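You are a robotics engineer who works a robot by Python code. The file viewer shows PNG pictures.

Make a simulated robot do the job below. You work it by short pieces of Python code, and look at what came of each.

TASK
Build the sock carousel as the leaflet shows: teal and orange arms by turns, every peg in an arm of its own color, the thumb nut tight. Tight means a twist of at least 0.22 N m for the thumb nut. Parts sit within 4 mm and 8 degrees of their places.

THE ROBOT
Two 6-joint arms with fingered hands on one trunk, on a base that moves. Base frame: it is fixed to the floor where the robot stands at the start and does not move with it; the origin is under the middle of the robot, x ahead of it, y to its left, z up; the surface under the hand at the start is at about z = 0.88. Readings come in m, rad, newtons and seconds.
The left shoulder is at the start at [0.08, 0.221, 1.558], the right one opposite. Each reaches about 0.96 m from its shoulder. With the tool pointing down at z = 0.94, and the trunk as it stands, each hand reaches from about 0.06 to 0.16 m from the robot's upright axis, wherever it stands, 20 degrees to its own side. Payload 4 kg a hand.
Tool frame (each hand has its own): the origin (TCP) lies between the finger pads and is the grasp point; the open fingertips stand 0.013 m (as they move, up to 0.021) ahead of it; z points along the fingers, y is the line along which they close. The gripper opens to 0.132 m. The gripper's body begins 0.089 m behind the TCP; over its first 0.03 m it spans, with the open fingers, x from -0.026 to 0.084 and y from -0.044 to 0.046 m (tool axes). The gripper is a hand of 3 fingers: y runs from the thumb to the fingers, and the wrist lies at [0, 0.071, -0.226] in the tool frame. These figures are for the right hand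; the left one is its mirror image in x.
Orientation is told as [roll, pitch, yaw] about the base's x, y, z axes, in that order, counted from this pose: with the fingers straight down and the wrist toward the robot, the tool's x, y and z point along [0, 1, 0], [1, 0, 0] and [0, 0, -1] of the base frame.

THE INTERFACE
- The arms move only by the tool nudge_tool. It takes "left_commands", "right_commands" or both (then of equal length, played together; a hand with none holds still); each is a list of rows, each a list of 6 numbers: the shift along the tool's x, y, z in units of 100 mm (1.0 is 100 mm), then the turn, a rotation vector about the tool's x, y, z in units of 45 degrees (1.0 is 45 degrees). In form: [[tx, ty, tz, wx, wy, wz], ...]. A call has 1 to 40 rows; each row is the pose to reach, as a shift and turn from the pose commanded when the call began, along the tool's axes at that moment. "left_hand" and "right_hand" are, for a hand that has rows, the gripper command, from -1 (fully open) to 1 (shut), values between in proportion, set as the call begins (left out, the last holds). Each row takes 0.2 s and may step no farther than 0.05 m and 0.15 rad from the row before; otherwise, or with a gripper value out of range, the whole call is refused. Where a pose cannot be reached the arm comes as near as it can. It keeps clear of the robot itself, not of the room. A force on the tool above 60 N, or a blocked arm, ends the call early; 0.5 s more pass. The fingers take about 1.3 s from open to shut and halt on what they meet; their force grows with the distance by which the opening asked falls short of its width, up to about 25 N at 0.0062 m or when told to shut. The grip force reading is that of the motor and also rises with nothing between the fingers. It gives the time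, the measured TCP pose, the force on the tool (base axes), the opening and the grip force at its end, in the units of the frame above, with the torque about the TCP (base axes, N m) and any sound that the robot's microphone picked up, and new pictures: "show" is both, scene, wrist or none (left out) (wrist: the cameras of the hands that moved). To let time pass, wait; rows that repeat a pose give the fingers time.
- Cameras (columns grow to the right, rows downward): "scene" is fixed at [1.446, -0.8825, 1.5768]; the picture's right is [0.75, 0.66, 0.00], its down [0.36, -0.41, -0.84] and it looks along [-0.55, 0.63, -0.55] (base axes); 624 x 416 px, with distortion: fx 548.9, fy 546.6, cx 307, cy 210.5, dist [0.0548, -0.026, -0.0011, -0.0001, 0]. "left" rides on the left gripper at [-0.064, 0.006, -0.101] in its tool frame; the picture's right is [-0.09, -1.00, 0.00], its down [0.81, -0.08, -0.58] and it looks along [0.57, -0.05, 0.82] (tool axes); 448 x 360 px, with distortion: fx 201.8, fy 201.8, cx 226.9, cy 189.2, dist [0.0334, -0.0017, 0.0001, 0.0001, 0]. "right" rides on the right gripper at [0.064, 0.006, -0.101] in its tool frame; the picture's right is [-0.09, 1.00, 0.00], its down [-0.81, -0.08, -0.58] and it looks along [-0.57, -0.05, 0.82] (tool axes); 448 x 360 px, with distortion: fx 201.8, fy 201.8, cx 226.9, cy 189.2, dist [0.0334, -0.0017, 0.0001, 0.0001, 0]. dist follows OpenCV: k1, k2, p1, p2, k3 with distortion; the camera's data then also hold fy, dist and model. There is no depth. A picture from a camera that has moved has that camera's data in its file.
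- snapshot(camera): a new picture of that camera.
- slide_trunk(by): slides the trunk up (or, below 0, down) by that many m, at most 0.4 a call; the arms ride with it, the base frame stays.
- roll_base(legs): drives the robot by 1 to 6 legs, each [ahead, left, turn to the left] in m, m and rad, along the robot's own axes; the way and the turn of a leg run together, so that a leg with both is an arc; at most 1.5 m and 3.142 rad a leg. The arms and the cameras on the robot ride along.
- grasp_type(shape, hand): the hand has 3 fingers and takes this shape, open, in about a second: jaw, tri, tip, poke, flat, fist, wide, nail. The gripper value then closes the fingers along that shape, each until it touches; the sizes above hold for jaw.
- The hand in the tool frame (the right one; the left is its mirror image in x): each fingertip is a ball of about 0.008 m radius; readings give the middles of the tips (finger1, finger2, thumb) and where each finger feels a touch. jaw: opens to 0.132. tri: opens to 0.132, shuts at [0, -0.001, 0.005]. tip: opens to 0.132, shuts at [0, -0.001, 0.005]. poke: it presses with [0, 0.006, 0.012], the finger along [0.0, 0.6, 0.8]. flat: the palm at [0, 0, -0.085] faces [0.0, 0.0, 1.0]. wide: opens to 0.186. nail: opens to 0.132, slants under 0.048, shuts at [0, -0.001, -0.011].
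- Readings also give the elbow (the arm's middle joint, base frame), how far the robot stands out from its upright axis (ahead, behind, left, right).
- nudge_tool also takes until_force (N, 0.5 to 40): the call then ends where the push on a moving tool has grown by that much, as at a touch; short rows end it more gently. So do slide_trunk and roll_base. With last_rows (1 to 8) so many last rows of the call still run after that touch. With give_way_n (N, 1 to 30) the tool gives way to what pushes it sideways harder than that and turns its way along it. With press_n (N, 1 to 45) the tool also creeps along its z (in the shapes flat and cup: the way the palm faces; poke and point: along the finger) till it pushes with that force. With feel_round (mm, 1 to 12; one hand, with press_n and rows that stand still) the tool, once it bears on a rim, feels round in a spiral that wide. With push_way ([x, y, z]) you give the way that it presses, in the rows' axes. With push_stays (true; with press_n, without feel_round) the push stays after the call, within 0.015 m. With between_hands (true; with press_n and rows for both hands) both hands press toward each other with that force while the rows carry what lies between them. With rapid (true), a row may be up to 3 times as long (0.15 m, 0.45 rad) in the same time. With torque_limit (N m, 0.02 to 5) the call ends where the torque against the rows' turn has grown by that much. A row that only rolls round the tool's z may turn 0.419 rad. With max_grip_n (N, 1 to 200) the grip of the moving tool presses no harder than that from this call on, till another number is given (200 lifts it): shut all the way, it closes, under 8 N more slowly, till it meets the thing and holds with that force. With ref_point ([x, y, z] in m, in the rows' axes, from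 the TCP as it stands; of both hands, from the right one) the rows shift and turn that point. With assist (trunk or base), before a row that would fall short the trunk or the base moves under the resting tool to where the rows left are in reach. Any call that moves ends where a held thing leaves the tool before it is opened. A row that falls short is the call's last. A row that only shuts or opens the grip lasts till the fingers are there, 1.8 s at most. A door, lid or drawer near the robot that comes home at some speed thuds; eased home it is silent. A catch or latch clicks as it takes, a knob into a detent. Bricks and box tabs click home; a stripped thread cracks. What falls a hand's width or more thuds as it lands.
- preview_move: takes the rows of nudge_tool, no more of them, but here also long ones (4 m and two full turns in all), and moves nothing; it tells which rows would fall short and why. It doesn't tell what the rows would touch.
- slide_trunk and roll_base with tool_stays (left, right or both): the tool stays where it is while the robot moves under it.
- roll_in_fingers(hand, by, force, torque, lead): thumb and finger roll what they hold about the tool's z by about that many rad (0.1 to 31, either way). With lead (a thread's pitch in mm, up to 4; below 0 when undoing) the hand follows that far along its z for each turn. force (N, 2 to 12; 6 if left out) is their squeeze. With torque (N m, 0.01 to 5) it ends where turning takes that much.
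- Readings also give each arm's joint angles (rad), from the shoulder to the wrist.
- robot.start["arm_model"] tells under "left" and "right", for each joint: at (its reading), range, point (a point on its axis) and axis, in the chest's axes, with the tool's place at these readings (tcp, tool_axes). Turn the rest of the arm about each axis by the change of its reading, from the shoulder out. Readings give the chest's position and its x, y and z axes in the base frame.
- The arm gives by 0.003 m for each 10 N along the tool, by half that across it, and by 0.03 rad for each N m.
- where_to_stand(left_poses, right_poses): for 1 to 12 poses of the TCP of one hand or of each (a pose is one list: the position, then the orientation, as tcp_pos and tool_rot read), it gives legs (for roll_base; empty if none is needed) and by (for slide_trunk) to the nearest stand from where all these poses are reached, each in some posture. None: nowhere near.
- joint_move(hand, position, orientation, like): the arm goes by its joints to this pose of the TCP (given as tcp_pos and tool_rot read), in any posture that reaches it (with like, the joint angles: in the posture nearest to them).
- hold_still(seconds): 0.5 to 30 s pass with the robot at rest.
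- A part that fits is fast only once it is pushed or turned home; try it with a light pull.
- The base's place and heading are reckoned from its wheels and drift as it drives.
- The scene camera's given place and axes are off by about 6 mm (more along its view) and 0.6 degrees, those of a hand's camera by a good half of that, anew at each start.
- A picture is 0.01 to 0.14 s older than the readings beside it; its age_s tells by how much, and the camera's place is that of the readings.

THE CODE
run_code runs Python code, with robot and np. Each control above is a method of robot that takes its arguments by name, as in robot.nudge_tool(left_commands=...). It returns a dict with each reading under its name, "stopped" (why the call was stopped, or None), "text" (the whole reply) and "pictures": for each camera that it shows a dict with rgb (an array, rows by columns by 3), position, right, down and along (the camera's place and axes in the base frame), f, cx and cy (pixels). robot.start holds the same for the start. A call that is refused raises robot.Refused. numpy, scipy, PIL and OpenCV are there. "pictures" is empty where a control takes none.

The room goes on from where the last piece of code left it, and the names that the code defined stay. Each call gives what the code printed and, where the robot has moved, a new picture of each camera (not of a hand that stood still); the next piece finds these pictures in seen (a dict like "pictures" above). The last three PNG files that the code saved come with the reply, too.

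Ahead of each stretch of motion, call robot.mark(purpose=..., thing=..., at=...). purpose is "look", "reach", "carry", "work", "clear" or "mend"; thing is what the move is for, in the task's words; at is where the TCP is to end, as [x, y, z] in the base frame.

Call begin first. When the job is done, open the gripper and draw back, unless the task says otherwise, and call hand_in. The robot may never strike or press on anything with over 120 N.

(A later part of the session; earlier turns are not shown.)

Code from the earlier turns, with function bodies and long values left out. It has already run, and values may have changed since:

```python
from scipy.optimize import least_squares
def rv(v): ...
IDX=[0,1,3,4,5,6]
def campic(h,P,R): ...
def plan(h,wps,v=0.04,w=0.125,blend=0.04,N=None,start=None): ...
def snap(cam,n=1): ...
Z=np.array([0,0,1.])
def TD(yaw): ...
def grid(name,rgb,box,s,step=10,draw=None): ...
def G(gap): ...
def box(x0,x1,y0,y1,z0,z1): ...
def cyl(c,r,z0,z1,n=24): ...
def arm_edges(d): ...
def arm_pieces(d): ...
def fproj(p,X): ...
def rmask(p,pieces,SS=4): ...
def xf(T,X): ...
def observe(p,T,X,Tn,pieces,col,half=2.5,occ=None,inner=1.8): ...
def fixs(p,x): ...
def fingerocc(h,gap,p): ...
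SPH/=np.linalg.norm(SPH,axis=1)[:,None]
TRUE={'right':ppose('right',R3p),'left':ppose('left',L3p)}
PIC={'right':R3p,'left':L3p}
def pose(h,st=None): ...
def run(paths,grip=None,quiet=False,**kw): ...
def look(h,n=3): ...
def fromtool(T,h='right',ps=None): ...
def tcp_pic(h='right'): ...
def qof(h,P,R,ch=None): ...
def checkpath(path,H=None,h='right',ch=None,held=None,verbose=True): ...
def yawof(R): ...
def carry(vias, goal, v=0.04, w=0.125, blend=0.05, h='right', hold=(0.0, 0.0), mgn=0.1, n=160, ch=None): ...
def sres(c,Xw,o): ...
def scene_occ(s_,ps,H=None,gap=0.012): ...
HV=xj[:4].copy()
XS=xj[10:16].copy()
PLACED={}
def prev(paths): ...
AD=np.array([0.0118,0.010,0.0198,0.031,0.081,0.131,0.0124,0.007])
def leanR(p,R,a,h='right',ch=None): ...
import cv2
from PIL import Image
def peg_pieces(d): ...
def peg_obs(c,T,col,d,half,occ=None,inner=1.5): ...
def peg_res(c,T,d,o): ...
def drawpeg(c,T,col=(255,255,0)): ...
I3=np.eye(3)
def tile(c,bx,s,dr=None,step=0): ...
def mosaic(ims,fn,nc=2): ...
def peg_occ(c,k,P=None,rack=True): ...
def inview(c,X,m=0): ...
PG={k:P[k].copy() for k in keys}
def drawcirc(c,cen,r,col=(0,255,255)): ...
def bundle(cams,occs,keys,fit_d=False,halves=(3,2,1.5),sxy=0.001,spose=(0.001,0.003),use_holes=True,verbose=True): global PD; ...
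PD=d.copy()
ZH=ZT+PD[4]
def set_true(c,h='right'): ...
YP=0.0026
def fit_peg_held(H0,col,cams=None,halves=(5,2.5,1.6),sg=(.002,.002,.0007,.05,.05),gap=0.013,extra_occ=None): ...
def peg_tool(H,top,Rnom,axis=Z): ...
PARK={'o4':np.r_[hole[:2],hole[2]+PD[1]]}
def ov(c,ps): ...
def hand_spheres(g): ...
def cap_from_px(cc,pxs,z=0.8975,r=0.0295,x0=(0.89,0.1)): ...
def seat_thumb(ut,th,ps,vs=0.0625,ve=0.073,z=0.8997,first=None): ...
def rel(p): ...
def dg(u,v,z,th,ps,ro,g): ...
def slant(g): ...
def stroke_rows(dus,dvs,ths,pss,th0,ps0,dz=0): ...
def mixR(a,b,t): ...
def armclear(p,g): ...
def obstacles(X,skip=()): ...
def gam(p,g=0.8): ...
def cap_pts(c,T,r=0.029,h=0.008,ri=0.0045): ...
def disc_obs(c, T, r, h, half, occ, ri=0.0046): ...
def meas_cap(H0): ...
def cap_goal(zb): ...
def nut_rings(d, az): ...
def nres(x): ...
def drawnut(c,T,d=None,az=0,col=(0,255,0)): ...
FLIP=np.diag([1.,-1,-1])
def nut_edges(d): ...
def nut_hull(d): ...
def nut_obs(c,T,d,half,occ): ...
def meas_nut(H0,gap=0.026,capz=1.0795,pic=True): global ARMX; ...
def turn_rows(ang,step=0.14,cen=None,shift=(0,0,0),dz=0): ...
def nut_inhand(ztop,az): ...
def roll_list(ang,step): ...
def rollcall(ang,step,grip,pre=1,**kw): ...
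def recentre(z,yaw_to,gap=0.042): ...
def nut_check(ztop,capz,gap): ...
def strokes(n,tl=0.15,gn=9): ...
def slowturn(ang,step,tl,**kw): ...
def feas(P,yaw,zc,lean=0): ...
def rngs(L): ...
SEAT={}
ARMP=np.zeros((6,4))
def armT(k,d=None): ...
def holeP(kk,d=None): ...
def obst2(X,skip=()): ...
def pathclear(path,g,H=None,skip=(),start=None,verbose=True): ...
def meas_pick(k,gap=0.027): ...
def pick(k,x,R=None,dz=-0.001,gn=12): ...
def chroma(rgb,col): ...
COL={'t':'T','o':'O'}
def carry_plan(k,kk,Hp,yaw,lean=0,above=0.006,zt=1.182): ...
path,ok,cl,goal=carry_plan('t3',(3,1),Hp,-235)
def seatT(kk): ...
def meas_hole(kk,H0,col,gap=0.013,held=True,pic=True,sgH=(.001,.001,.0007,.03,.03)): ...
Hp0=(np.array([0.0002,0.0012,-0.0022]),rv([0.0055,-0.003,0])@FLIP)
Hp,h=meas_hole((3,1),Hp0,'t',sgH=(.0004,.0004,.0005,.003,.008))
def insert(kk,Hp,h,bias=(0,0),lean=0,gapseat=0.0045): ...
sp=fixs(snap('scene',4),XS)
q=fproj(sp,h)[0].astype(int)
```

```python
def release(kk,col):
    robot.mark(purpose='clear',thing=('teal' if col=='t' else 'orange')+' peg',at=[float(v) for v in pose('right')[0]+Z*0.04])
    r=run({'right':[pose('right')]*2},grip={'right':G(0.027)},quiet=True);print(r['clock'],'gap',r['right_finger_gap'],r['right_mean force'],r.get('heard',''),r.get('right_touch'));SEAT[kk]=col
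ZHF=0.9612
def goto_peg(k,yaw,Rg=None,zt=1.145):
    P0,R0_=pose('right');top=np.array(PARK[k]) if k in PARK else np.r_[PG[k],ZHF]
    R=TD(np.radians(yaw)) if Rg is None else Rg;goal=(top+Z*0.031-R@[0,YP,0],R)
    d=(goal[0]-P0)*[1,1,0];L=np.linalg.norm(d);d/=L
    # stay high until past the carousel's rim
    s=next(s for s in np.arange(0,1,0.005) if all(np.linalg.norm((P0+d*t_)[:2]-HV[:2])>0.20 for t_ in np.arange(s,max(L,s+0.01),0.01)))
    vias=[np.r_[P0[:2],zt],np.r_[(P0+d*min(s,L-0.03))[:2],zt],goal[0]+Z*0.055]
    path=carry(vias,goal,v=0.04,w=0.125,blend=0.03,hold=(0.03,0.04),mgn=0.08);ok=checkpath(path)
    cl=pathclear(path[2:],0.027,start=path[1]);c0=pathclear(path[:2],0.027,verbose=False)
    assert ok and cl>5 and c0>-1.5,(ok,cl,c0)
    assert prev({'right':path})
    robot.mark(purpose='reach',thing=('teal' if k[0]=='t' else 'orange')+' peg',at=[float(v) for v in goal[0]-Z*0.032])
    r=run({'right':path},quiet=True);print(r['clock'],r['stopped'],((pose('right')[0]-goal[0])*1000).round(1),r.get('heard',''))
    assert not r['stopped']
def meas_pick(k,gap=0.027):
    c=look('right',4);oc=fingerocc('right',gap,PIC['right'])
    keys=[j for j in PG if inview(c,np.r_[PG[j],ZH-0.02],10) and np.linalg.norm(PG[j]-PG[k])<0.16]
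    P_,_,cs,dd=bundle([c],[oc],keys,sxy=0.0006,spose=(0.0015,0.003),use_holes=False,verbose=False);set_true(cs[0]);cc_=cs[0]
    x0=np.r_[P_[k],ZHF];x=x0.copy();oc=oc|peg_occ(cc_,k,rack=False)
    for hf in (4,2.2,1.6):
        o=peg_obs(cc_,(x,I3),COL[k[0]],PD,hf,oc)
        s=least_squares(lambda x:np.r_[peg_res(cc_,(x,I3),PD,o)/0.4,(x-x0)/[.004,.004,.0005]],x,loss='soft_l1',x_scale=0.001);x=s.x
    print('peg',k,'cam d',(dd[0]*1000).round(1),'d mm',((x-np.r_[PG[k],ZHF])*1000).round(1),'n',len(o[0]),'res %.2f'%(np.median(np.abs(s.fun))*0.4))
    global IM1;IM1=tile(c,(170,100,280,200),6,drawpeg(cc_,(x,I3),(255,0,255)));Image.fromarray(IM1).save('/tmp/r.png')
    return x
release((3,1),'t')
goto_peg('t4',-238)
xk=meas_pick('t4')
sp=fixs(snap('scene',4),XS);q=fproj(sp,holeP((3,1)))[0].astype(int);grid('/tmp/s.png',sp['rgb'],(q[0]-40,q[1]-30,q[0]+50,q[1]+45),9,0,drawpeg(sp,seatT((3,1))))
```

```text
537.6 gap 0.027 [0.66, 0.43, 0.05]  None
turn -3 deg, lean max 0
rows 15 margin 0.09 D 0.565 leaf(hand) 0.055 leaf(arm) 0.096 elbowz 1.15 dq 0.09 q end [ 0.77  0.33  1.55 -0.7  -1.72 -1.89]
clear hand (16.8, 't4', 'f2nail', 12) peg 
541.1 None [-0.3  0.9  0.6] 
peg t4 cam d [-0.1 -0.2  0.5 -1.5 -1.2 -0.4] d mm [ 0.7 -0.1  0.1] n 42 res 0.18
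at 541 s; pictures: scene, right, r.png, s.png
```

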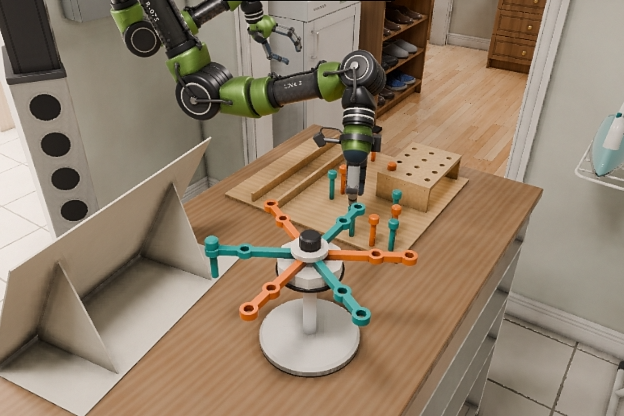

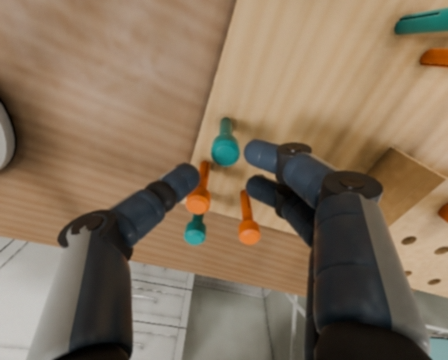

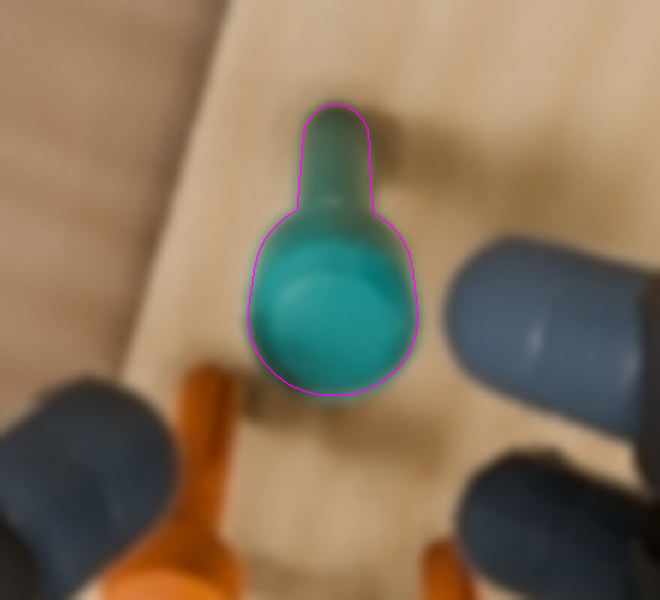

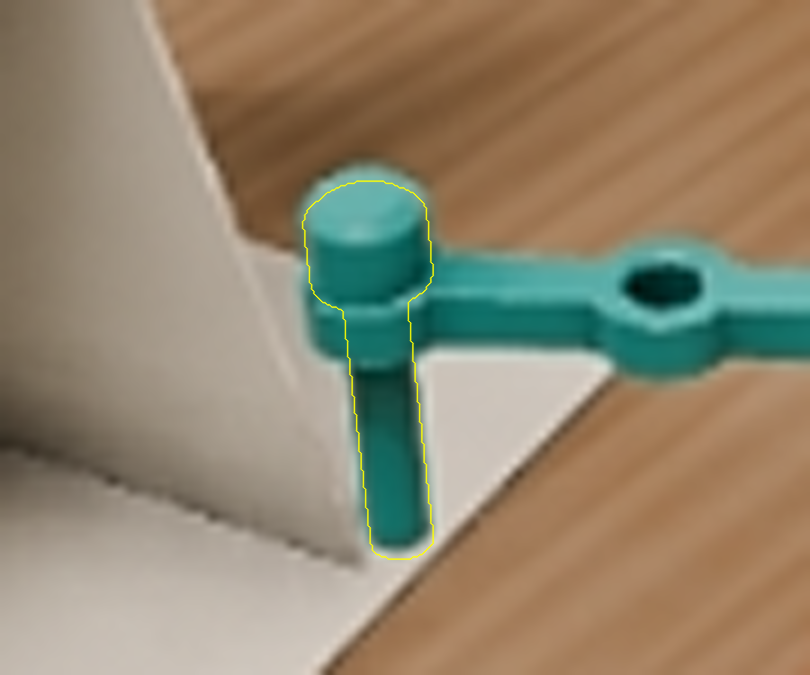

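```python
def pick(k,x,R=None,dz=-0.001,gn=12):
    P0,R0_=pose('right');R=TD(yawof(R0_)) if R is None else R
    Pg=np.r_[x[:2],x[2]+dz]-R@[0,YP-0.0008,0]
    path=plan('right',[(Pg+Z*0.016,R),(Pg,R)],v=0.011,blend=0.004);cl=pathclear(path,0.027,skip=(k,'park'+k,'plate','wall') if k in PARK else (k,))
    assert cl>1.5
    r=run({'right':path},until_force=2.5,quiet=True);e=(pose('right')[0]-Pg)*1000;print(r['clock'],r['stopped'],e.round(1))
    assert not r['stopped'] and np.abs(e).max()<3.2
    P,R=pose('right');H0=(np.array([0,0.0012,(R.T@(x-P))[2]]),R.T@I3)
    r=run({'right':[pose('right')]*2},grip={'right':1},max_grip_n=gn,quiet=True);print(r['clock'],'gap',r['right_finger_gap'],'gf',r['right_gripper_force'],'F',r['right_mean force'],r.get('right_touch'))
    assert 0.0105<r['right_finger_gap']<0.016
    c=look('right',6);same=[xf((np.r_[PG[j],ZHF],I3),v) for j in PG if j[0]==k[0] and j!=k for v in peg_pieces(PD)]
    Hh=fit_peg_held(H0,COL[k[0]],extra_occ=rmask(c,same) if same else None);tc=tcp_pic()
    Image.fromarray(tile(tc,(175,110,275,210),6,drawpeg(tc,Hh,(255,0,255)))).save('/tmp/r.png')
    return Hh
def carry_to(k,kk,Hp,yaw,**kw):
    path,ok,cl,goal=carry_plan(k,kk,Hp,yaw,**kw)
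    assert ok and cl>5,(ok,cl)
    assert prev({'right':path})
    robot.mark(purpose='carry',thing=('teal' if k[0]=='t' else 'orange')+' peg',at=[float(v) for v in goal[0]-Z*0.06])
    PG.pop(k,None);PARK.pop(k,None)
    r=run({'right':path},quiet=True);print(r['clock'],r['stopped'],((pose('right')[0]-goal[0])*1000).round(1),'gap',r['right_finger_gap'],r.get('heard',''))
    assert not r['stopped']
    return meas_hole(kk,Hp,k[0],sgH=(.0004,.0004,.0005,.004,.008))
Hp=pick('t4',xk)
Hp,h=carry_to('t4',(3,0),Hp,-235)
```

```text
clear hand (24.3, 'o5', 'thumb2', 4) peg 
542.9 None [ 0.4  0.  -1.1]
544.3 gap 0.0137 gf 8.5 F [0.03, 0.06, 0.02] [[0.0076, 0.0098, 0.0049], [-0.007, 0.0087, 0.0048], [0.0004, -0.0087, 0.0044]]
held peg top [-0.4  1.1 -2.4] tip [-1.6  1.7 70.4] n 21 res 0.08
turn 3 deg, lean max 3
rows 15 margin 0.09 D 0.574 leaf(hand) 0.122 leaf(arm) 0.096 elbowz 1.15 dq 0.09 q end [ 1.45  0.53  1.72 -0.44 -1.66 -2.63]
clear hand (24.5, 'o5', 'thumb2', 0) peg (17.0, 'arms', 13)
547.8 None [-0.7 -1.6 -0.3] gap 0.0125 
n [9, 20] (55, 41) res 0.22 dtool [-0.1  1.1 -0.4 -2.8 -1.2 -0.1] dH [  0.1  -0.1  -0.7   2.2 -11.2] dhole [0.1 0.2 0. ]
  tip-hole mm [-0.6 -0.5  5.9] axis at rim [-0.6 -0.5] tilt deg [-0.3 -0.3]
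at 548 s; pictures: scene, right, r.png, m.png
```

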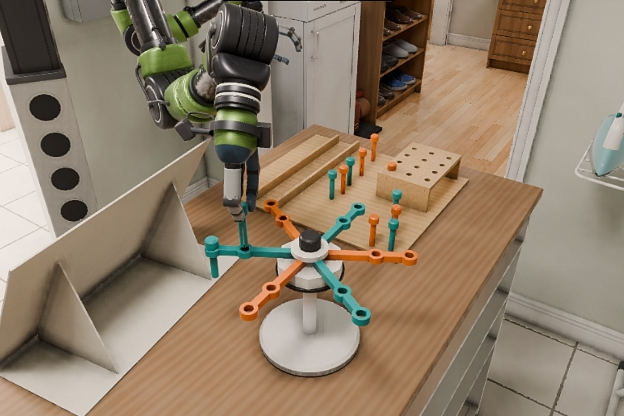

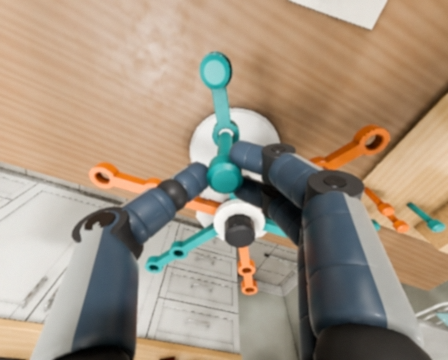

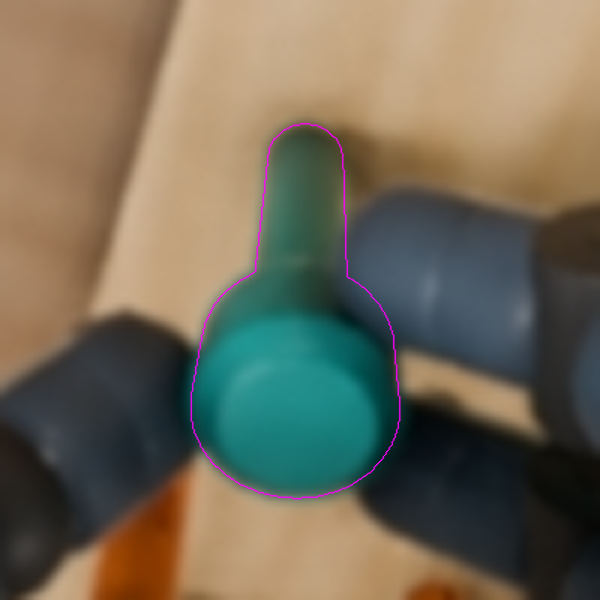

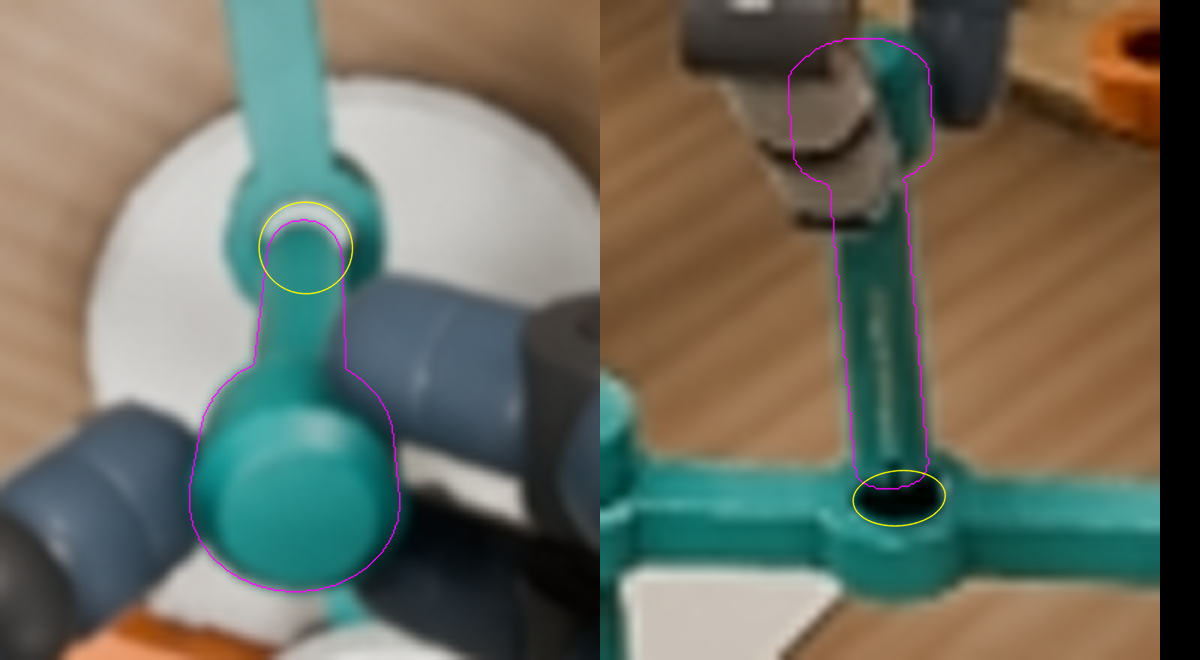

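```python
def seat_fit(kk,cams,occs):
    x0=seatT(kk)[0];x=x0.copy()
    for hf in (3,2,1.6):
        O=[peg_obs(c,(x,I3),COL[SEAT[kk]],PD,hf,oc) for c,oc in zip(cams,occs)]
        s=least_squares(lambda x:np.r_[np.concatenate([peg_res(c,(x,I3),PD,o) for c,o in zip(cams,O) if len(o[0])])/0.4,(x-x0)/[.002,.002,.004]],x,loss='soft_l1',x_scale=0.001);x=s.x
    print(kk,'seat d mm',((x-x0)*1000).round(1),[len(o[0]) for o in O]);return x
c=campic('right',*pose('right'));c['rgb']=PIC['right']['rgb'];sp=fixs(snap('scene',10),XS)
am=lambda cam:rmask(cam,[xf(armT(3),v) for v in arm_pieces(AD)])
xs_=seat_fit((3,1),[c,sp],[am(c),am(sp)])
q=fproj(sp,holeP((3,1)))[0].astype(int)
mosaic([tile(c,(190,45,245,100),11,drawpeg(c,(xs_,I3))+drawcirc(c,holeP((3,1)),0.0124)),tile(sp,(q[0]-20,q[1]-20,q[0]+20,q[1]+30),13,drawpeg(sp,(xs_,I3)))],'/tmp/s.png',2)
r,e=insert((3,0),Hp,h)
```

```text
(3, 1) seat d mm [ 0.5 -0.5  3.3] [0, 43]
clear hand (21.7, 's31', 'f12', 14) peg 
551.4 None err [ 0.6 -0.1 -0.5] F [-0.1, -0.7, -0.4]
at 551 s; pictures: scene, right, s.png
```

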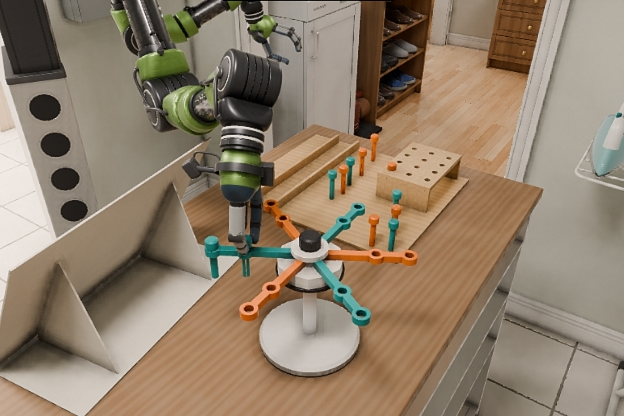

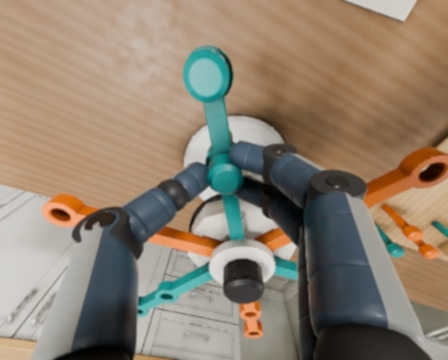

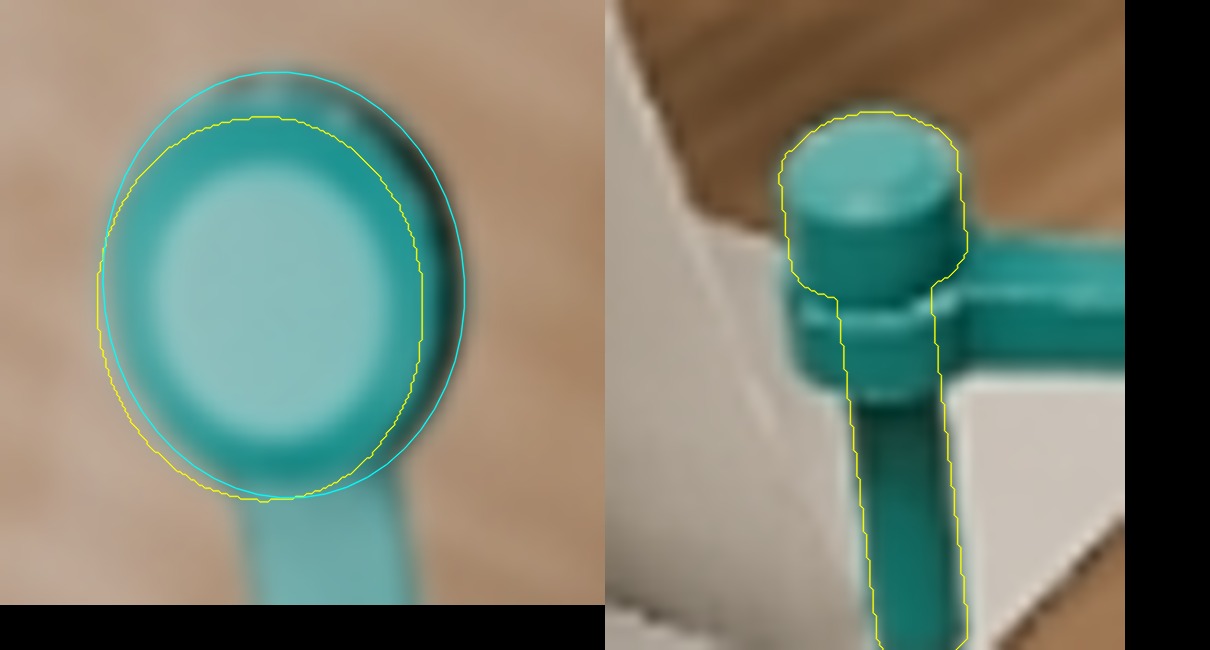

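```python
P0,R0_=pose('right');print('now head top z',fromtool(Hp)[0][2]-holeP((3,0))[2])
r=run({'right':[(P0-Z*d,R0_) for d in np.arange(0.001,0.0091,0.001)]},until_force=3)
print('head top above arm',fromtool(Hp)[0][2]-holeP((3,0))[2],r.get('heard'))
sp=fixs(snap('scene',10),XS);q=fproj(sp,holeP((3,0)))[0].astype(int);grid('/tmp/s.png',sp['rgb'],(q[0]-50,q[1]-25,q[0]+25,q[1]+40),12,0,drawpeg(sp,seatT((3,0)))+drawpeg(sp,seatT((3,1))))
```

```text
now head top z 0.018291724150253152
t 553.7 stopped: stopped in row 9 (right hand): the force on the tool changed by as much as was asked; the commanded pose now lies on the row's line, as far along as the tool got
  right [ 0.9342 -0.4468  1.0783] err mm [ 1.  -0.3  3.9] rot [-0.001  0.001  0.001] F [-0.3, -0.4, 2.2] M [0.04, 0.0, -0.02] gap 0.0141 gf 12.1 q [ 1.44  0.45  1.64 -0.44 -1.52 -2.56] zc 1.4902
  {'right_touch': [[0.0067, 0.0097, 0.0049], [-0.0079, 0.0096, 0.005], [0.0, -0.0084, 0.003]], "right joints allow a turn about the tool's z of": [1.047, -0.349], 'stopped in row 9 (right hand)': "the force on the tool changed by as much as was asked; the commanded pose now lies on the row's line, as far along as the tool got"}
head top above arm 0.01320694254279986 None
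at 554 s; pictures: scene, right, s.png
```

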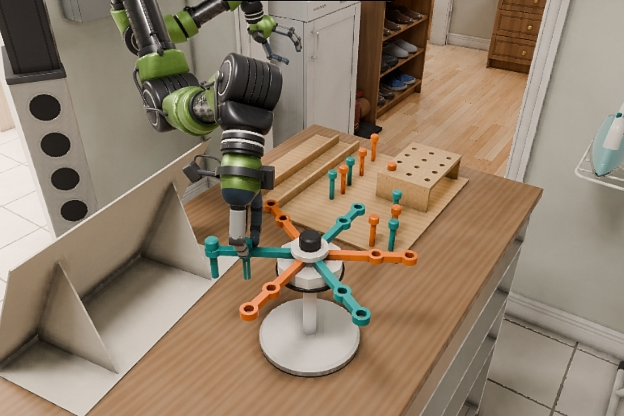

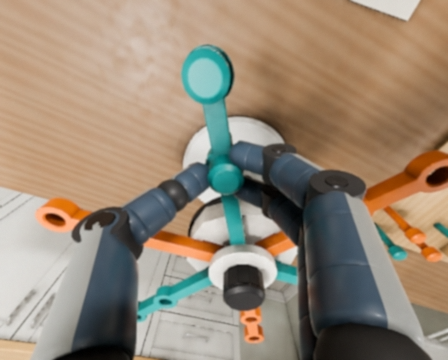

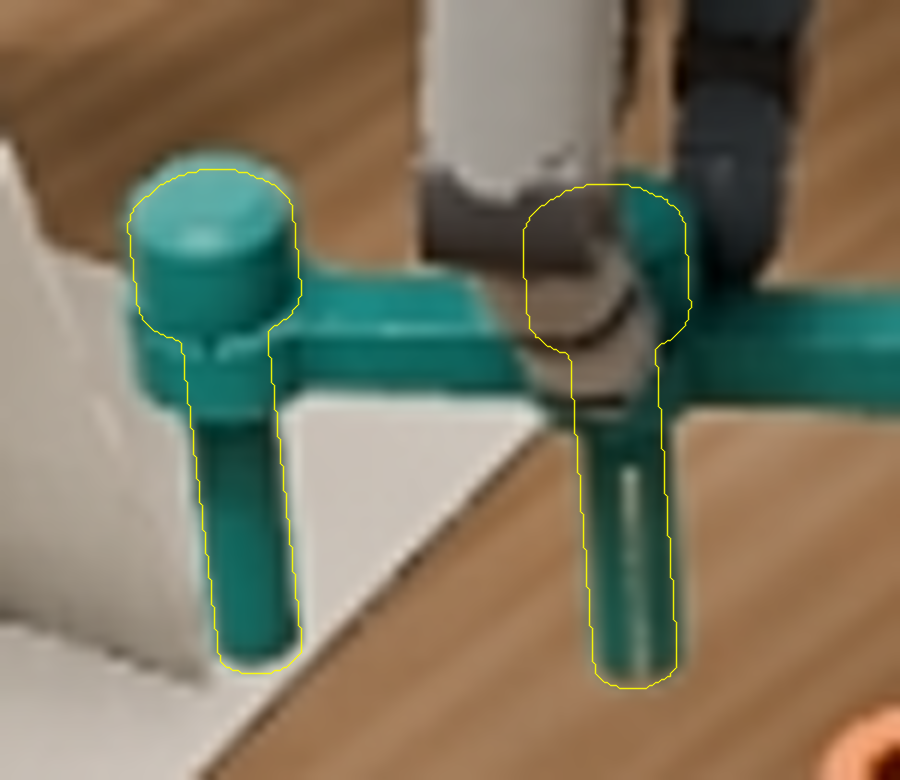

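```python
Rl=TD(np.radians(-208))@rv([np.radians(6),0,0])
for dz in (0.019,0.08):
    q,D=qof('right',holeP((5,1))+Z*dz,Rl);print(round(D,3),None if q is None else q[IDX].round(2))
release((3,0),'t')
goto_peg('t6',-208,Rg=Rl)
xk=meas_pick('t6')
```

```text
0.708 [ 1.4   1.02  0.59 -0.26 -0.85 -2.78]
0.694 [ 1.4   1.03  0.76 -0.23 -1.01 -2.83]
555.1 gap 0.028 [0.03, 0.03, 0.34]  None
turn 27 deg, lean max 0
rows 17 margin 0.26 D 0.601 leaf(hand) 0.091 leaf(arm) 0.085 elbowz 1.16 dq 0.09 q end [ 0.6   0.43  1.38 -0.69 -1.4  -2.1 ]
clear hand (14.6, 't6', 'f2nail', 14) peg 
559.2 None [-1.2 -0.3  0.7] 
peg t6 cam d [-1.1 -0.4  1.1 -3.3 -1.1 -0. ] d mm [0.5 0.8 0.6] n 40 res 0.21
at 559 s; pictures: scene, right, r.png
```

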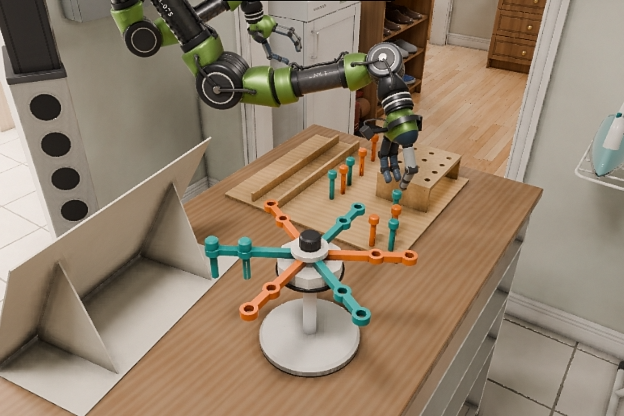

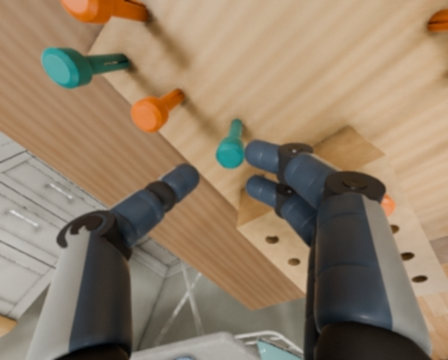

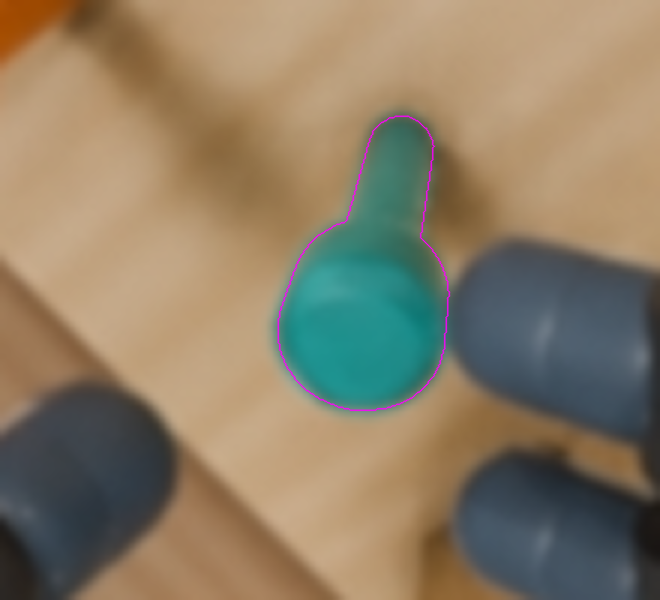

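```python
Hp=pick('t6',xk+Rl@[0,0.0006,0],R=Rl,dz=-0.002)
print('peg axis in tool',Hp[1][:,2].round(3))
Hp,h=carry_to('t6',(5,1),Hp,-208)
```

```text
clear hand (19.4, 'o6', 'thumb2', 4) peg 
561.1 None [ 0.9 -0.6 -2.3]
562.7 gap 0.0141 gf 8.4 F [-0.07, -0.16, -0.25] [[0.0084, 0.0092, 0.0048], [-0.0065, 0.0089, 0.0049], [0.0004, -0.0094, 0.0033]]
held peg top [ 0.   1.3 -4.4] tip [ 0.4  4.4 68.3] n 20 res 0.09
peg axis in tool [-0.006 -0.043 -0.999]
turn 0 deg, lean max 0
rows 19 margin 0.17 D 0.708 leaf(hand) 0.265 leaf(arm) 0.136 elbowz 1.16 dq 0.19 q end [ 1.4   1.11  0.59 -0.21 -0.99 -2.82]
clear hand (22.7, 'o6', 'thumb2', 0) peg (17.3, 'arms', 17)
567.8 None [0.4 3.9 3.7] gap 0.013 
n [13, 22] (76, 62) res 0.18 dtool [ 0.3 -1.4 -0.1 -0.5 -1.9 -1.4] dH [ 0.1 -0.3 -0.7  6.4  1.6] dhole [-0.3 -0.2 -0.3]
  tip-hole mm [ 2.   2.2 10.7] axis at rim [2.1 2.1] tilt deg [-0.6  0.3]
at 568 s; pictures: scene, right, r.png, m.png
```

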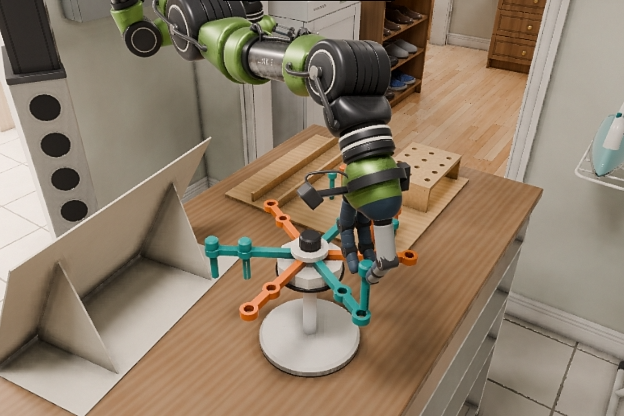

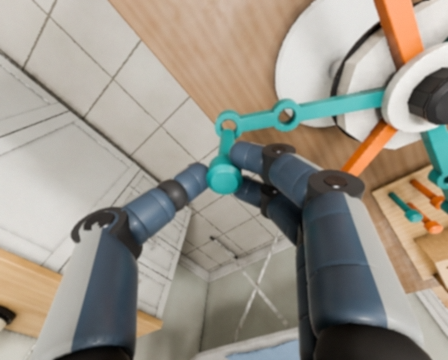

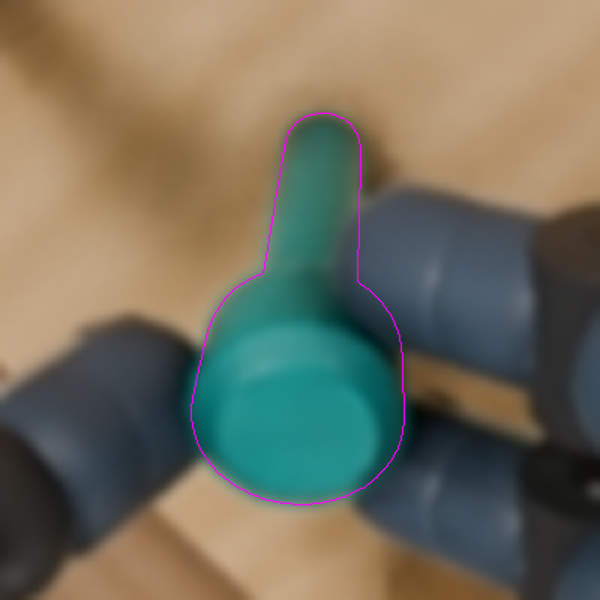

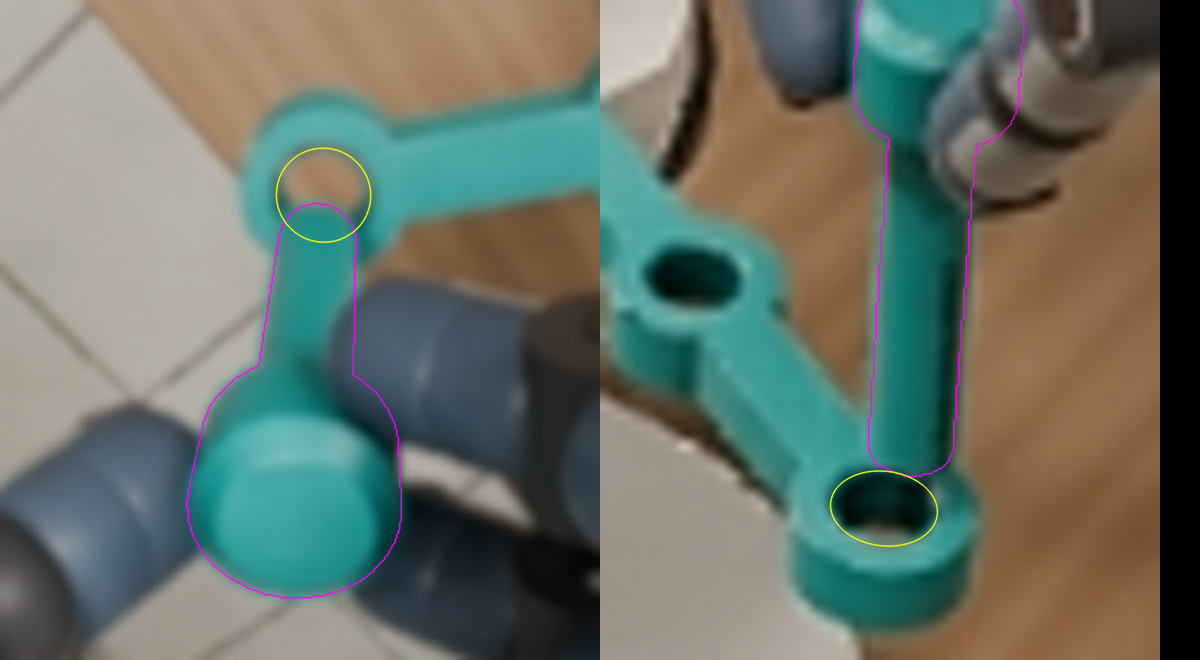

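```python
def insert_lean(kk,Hp,h,lean,gapseat,lean0=0.0):
    P0,R0_=pose('right');Tp=fromtool(Hp);tip=xf(Tp,np.array([0,0,-PD[4]]));s0=tip[2]-h[2];L=-(PD[4]-PD[1])+gapseat
    ss=[s0-0.003,0.004,0.002,0.0,-0.002,-0.005,-0.009]+list(np.linspace(-0.009,L,11)[1:]);path=[]
    for i,s in enumerate(ss):
        a=lean0*min(1,(i+1)/2)+(lean-lean0)*np.clip(s/L,0,1);ax=-leanR(h,TD(0),np.radians(a))[:,2];piv=h-Z*np.clip(-s/2,0,0.005)
        path.append(peg_tool(Hp,piv+ax*(PD[4]+s+(h[2]-piv[2])),R0_,ax))
    return path
path=insert_lean((5,1),Hp,h,5,0.009,1.5)
print([round(qof('right',*p)[1],3) for p in path]);pathclear(path,0.013);print(prev({'right':path}))
```

```text
[0.705, 0.703, 0.703, 0.703, 0.703, 0.703, 0.702, 0.702, 0.702, 0.702, 0.702, 0.702, 0.702, 0.702, 0.702, 0.702, 0.703]
clear hand (2.4, 'arms', 'f1nail', 16) peg 
True
at 568 s; pictures: scene
```

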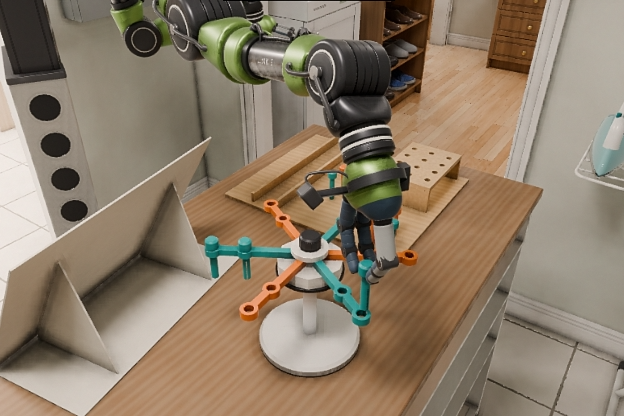

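```python
path=insert_lean((5,1),Hp,h,4.2,0.009,1.2)
r=run({'right':path},until_force=2.5)
print('tip below rim mm',(h[2]-xf(fromtool(Hp),np.array([0,0,-PD[4]]))[2])*1000)
sp=fixs(snap('scene',6),XS);q=fproj(sp,h)[0].astype(int);grid('/tmp/s.png',sp['rgb'],(q[0]-45,q[1]-50,q[0]+45,q[1]+50),8,0)
```

```text
t 571.6 stopped: None
  right [ 1.1477 -0.4422  1.0827] err mm [-1.7 -1.3 -3.3] rot [0.    0.005 0.002] F [0.1, -0.6, -0.5] M [-0.01, -0.02, 0.02] gap 0.013 gf 12.0 q [ 1.4   0.99  0.66 -0.22 -0.87 -2.8 ] zc 1.4907
  {'right_touch': [[0.0078, 0.0085, 0.0055], [-0.0068, 0.0084, 0.0046], [-0.0003, -0.0087, 0.0032]], "right joints allow a turn about the tool's z of": [0.524, 0.0]}
tip below rim mm 52.755250775902596
at 572 s; pictures: scene, right, s.png
```

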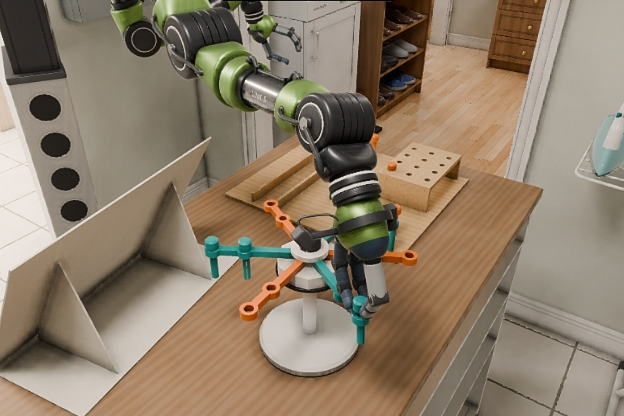

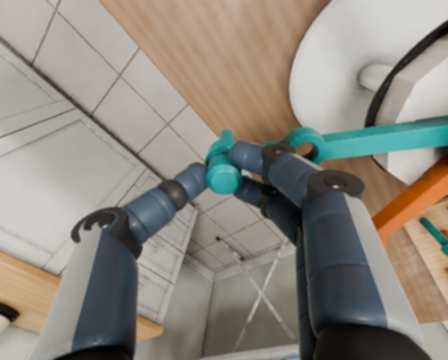

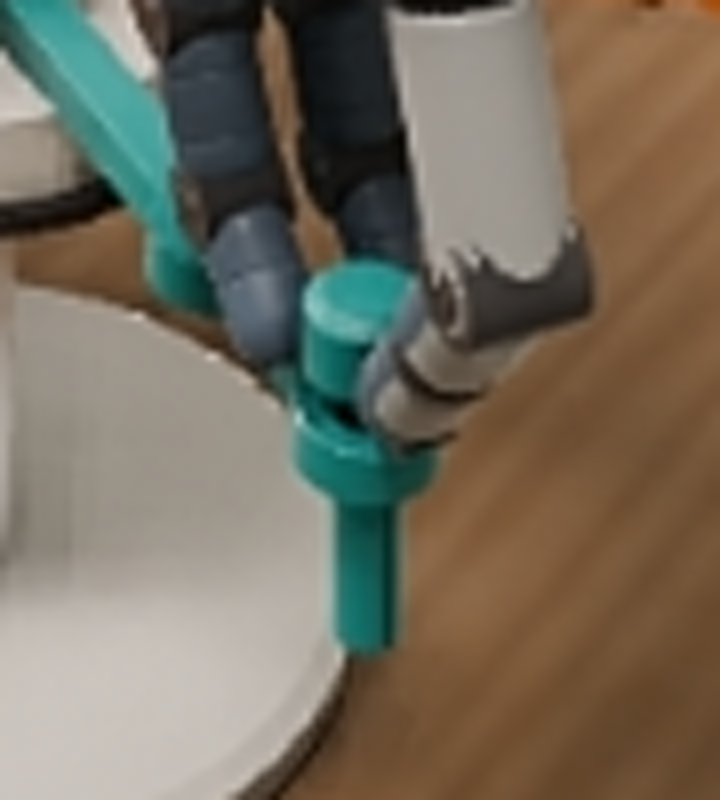

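```python
release((5,1),'t')
goto_peg('t5',-241)
xk=meas_pick('t5')
```

```text
572.9 gap 0.0262 [0.03, -0.06, 0.22]  None
turn -33 deg, lean max 0
rows 15 margin 0.19 D 0.702 leaf(hand) 0.252 leaf(arm) 0.135 elbowz 1.20 dq 0.18 q end [ 0.81  0.6   1.12 -0.69 -1.6  -1.77]
clear hand (16.8, 't5', 'f1nail', 12) peg 
576.4 None [2.6 2.9 1.8] 
peg t5 cam d [-0.6 -1.6  0.7 -1.1 -2.3 -0.1] d mm [1.2 0.4 0.1] n 41 res 0.18
at 576 s; pictures: scene, right, r.png
```

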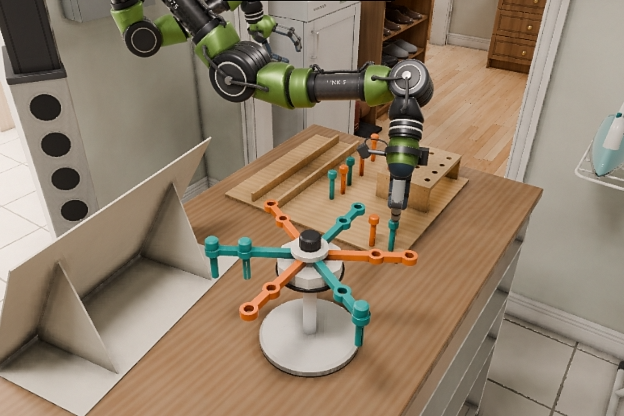

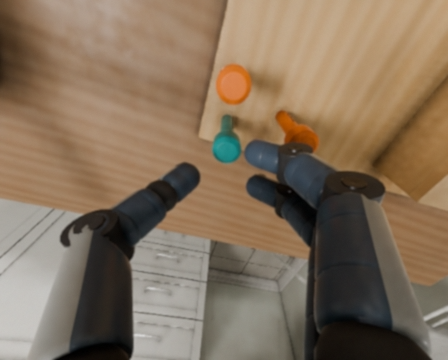

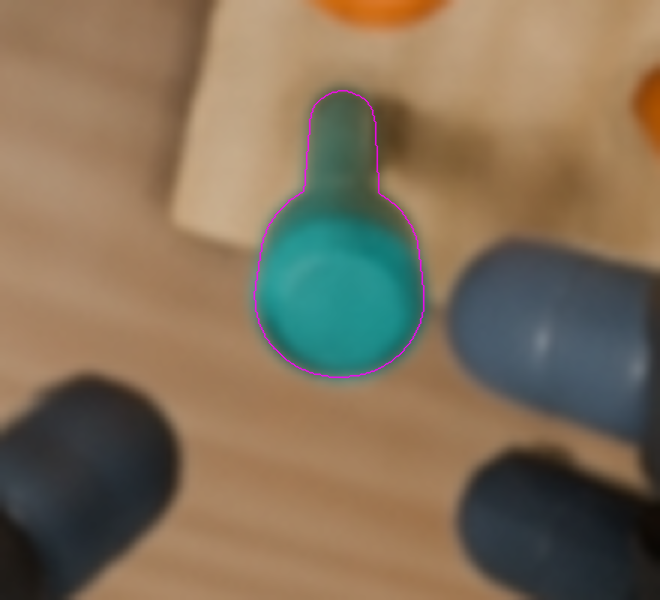

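```python
Hp=pick('t5',xk)
Hp,h=carry_to('t5',(5,0),Hp,-224)
```

```text
clear hand (6.8, 'o6', 'f11', 4) peg 
578.5 None [-0.1  1.1 -1.3]
579.8 gap 0.0127 gf 12.3 F [-0.11, -0.09, -0.01] [[0.0085, 0.0105, 0.005], [-0.0068, 0.0104, 0.005], [-0.0002, -0.0066, 0.0035]]
held peg top [-1.7  3.9 -2.5] tip [-0.6 -1.3 70.1] n 21 res 0.12
turn 17 deg, lean max 0
rows 15 margin 0.25 D 0.688 leaf(hand) 0.253 leaf(arm) 0.148 elbowz 1.20 dq 0.13 q end [ 1.39  1.01  0.82 -0.32 -1.29 -2.57]
clear hand (10.6, 'o6', 'f11', 0) peg (17.3, 'arms', 13)
583.4 None [ 0.  -1.8  0.8] gap 0.0122 
n [11, 10] (42, 47) res 0.21 dtool [-0.7  1.   0.4  0.9 -1.7 -2.1] dH [ 0.4  0.1 -1.2 -3.9 15.5] dhole [-0.2 -0.4 -0.4]
  tip-hole mm [-1.7 -1.3  8.7] axis at rim [-1.8 -1.4] tilt deg [0.7 0.6]
at 583 s; pictures: scene, right, r.png, m.png
```

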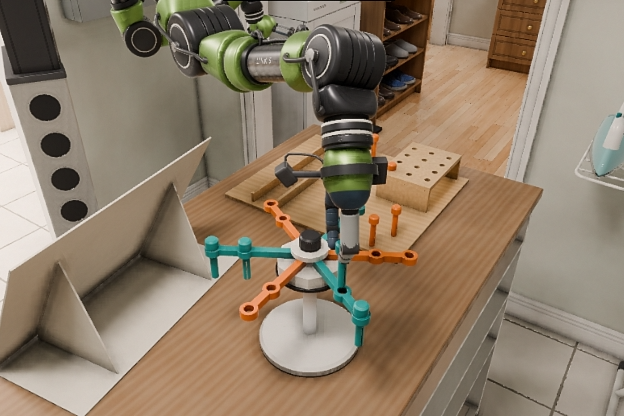

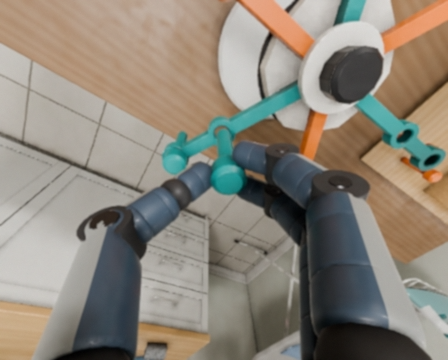

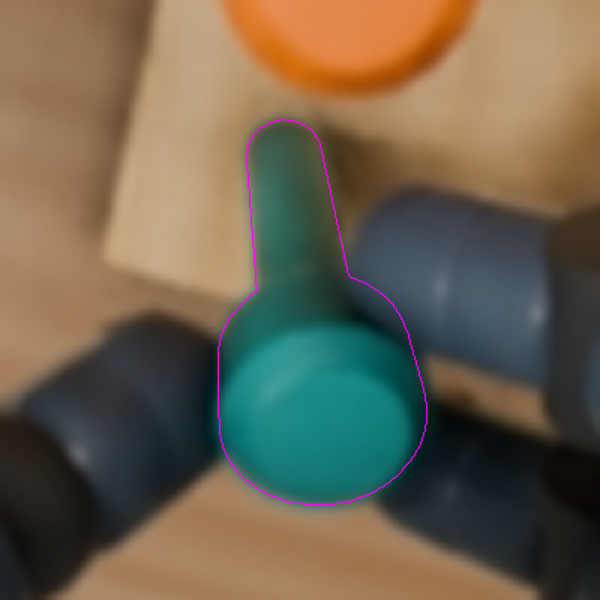

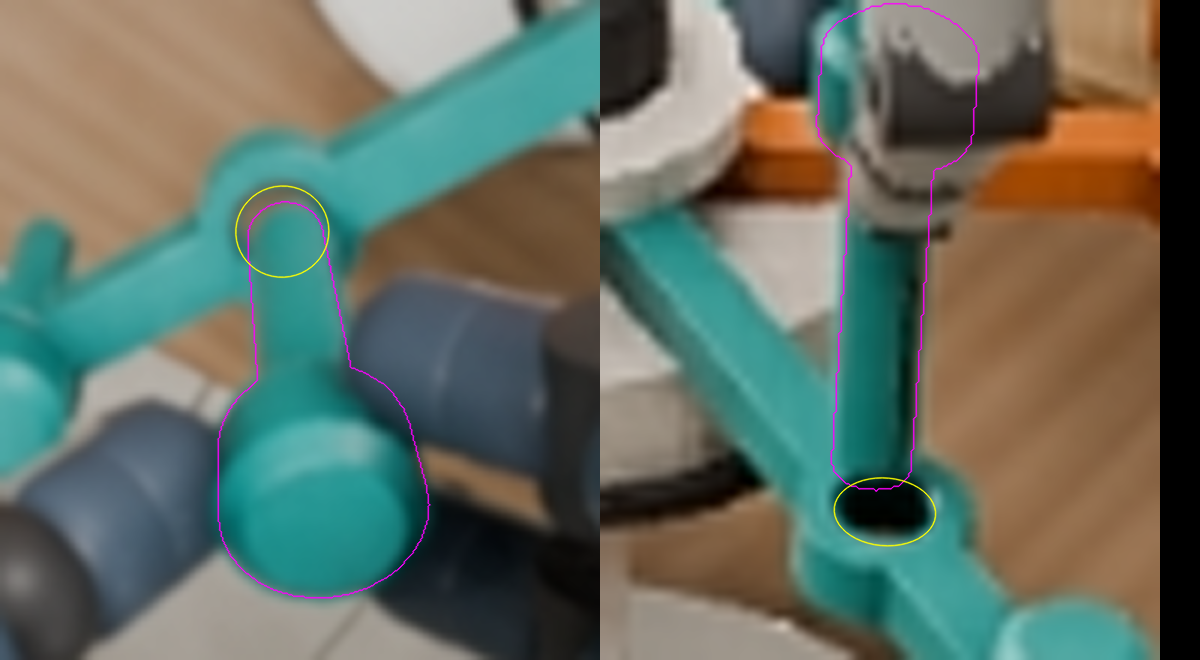

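```python
def seat_gap(Hp):return max(0.0035,0.0146-(Hp[0][2]+PD[1])+0.002)
r,e=insert((5,0),Hp,h,bias=(-0.0004,-0.0003),gapseat=seat_gap(Hp))
if e[2]<6:
    release((5,0),'t')
    goto_peg('t2',-190)
    xk=meas_pick('t2')
```

```text
clear hand (8.2, 's51', 'thumb2', 15) peg 
587.5 stopped in row 16 (right hand): the force on the tool changed by as much as was asked; the commanded pose now lies on the row's line, as far along as the tool got err [0.8 0.  0.6] F [0.9, 0.6, -0.1] 
588.8 gap 0.0276 [0.47, 0.17, -0.31]  None
turn 34 deg, lean max 0
rows 20 margin 0.28 D 0.695 leaf(hand) 0.175 leaf(arm) 0.115 elbowz 1.12 dq 0.21 q end [ 0.35  0.16  1.79 -0.57 -1.54 -2.24]
clear hand (16.8, 't2', 'f1nail', 17) peg 
593.8 None [-2.4 -1.8 -0.1] 
peg t2 cam d [-1.  -0.9  0.4  0.3 -1.1  1.3] d mm [0.  0.6 1.2] n 48 res 0.13
at 594 s; pictures: scene, right, r.png
```

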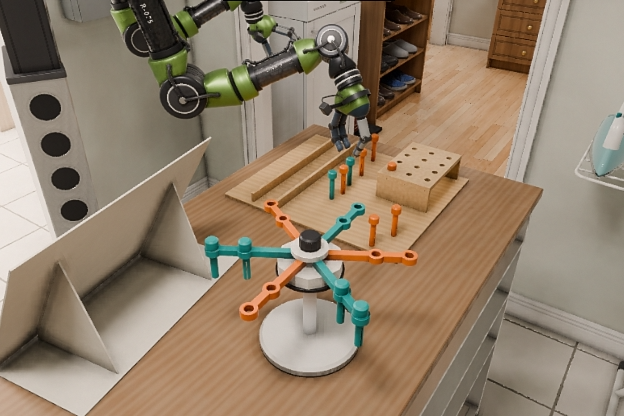

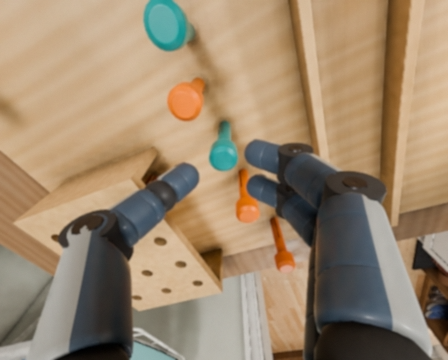

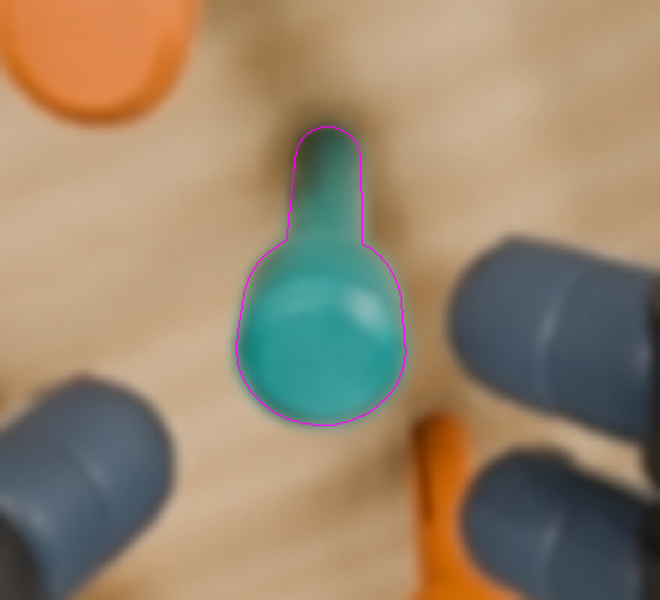

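```python
Hp=pick('t2',xk)
Hp,h=carry_to('t2',(1,0),Hp,-218)
```

```text
clear hand (20.3, 'o1', 'thumb2', 3) peg 
595.6 None [1.5 1.3 0.5]
597.0 gap 0.0132 gf 8.8 F [-0.06, -0.19, 0.17] [[0.0081, 0.0107, 0.0051], [-0.0068, 0.0097, 0.0053], [0.0012, -0.008, 0.0033]]
held peg top [ 0.2  3.  -0.6] tip [-0.7 -0.5 72.1] n 21 res 0.21
turn -28 deg, lean max 3
rows 17 margin 0.10 D 0.566 leaf(hand) 0.202 leaf(arm) 0.121 elbowz 1.12 dq 0.10 q end [ 1.18  0.63  1.55 -0.39 -1.64 -2.62]
clear hand (21.3, 'o1', 'thumb2', 0) peg (16.8, 'arms', 15)
601.8 None [-1.4  1.3  0.1] gap 0.0111 
n [12, 23] (33, 60) res 0.19 dtool [-0.2 -1.  -0.8 -0.1 -0.3  1.6] dH [ 0.2  0.2 -0.8 -4.2 -1.9] dhole [ 0.1 -0.1 -0.3]
  tip-hole mm [-2.1  0.4  6.4] axis at rim [-2.1  0.4] tilt deg [ 0.2 -0. ]
at 602 s; pictures: scene, right, r.png, m.png
```

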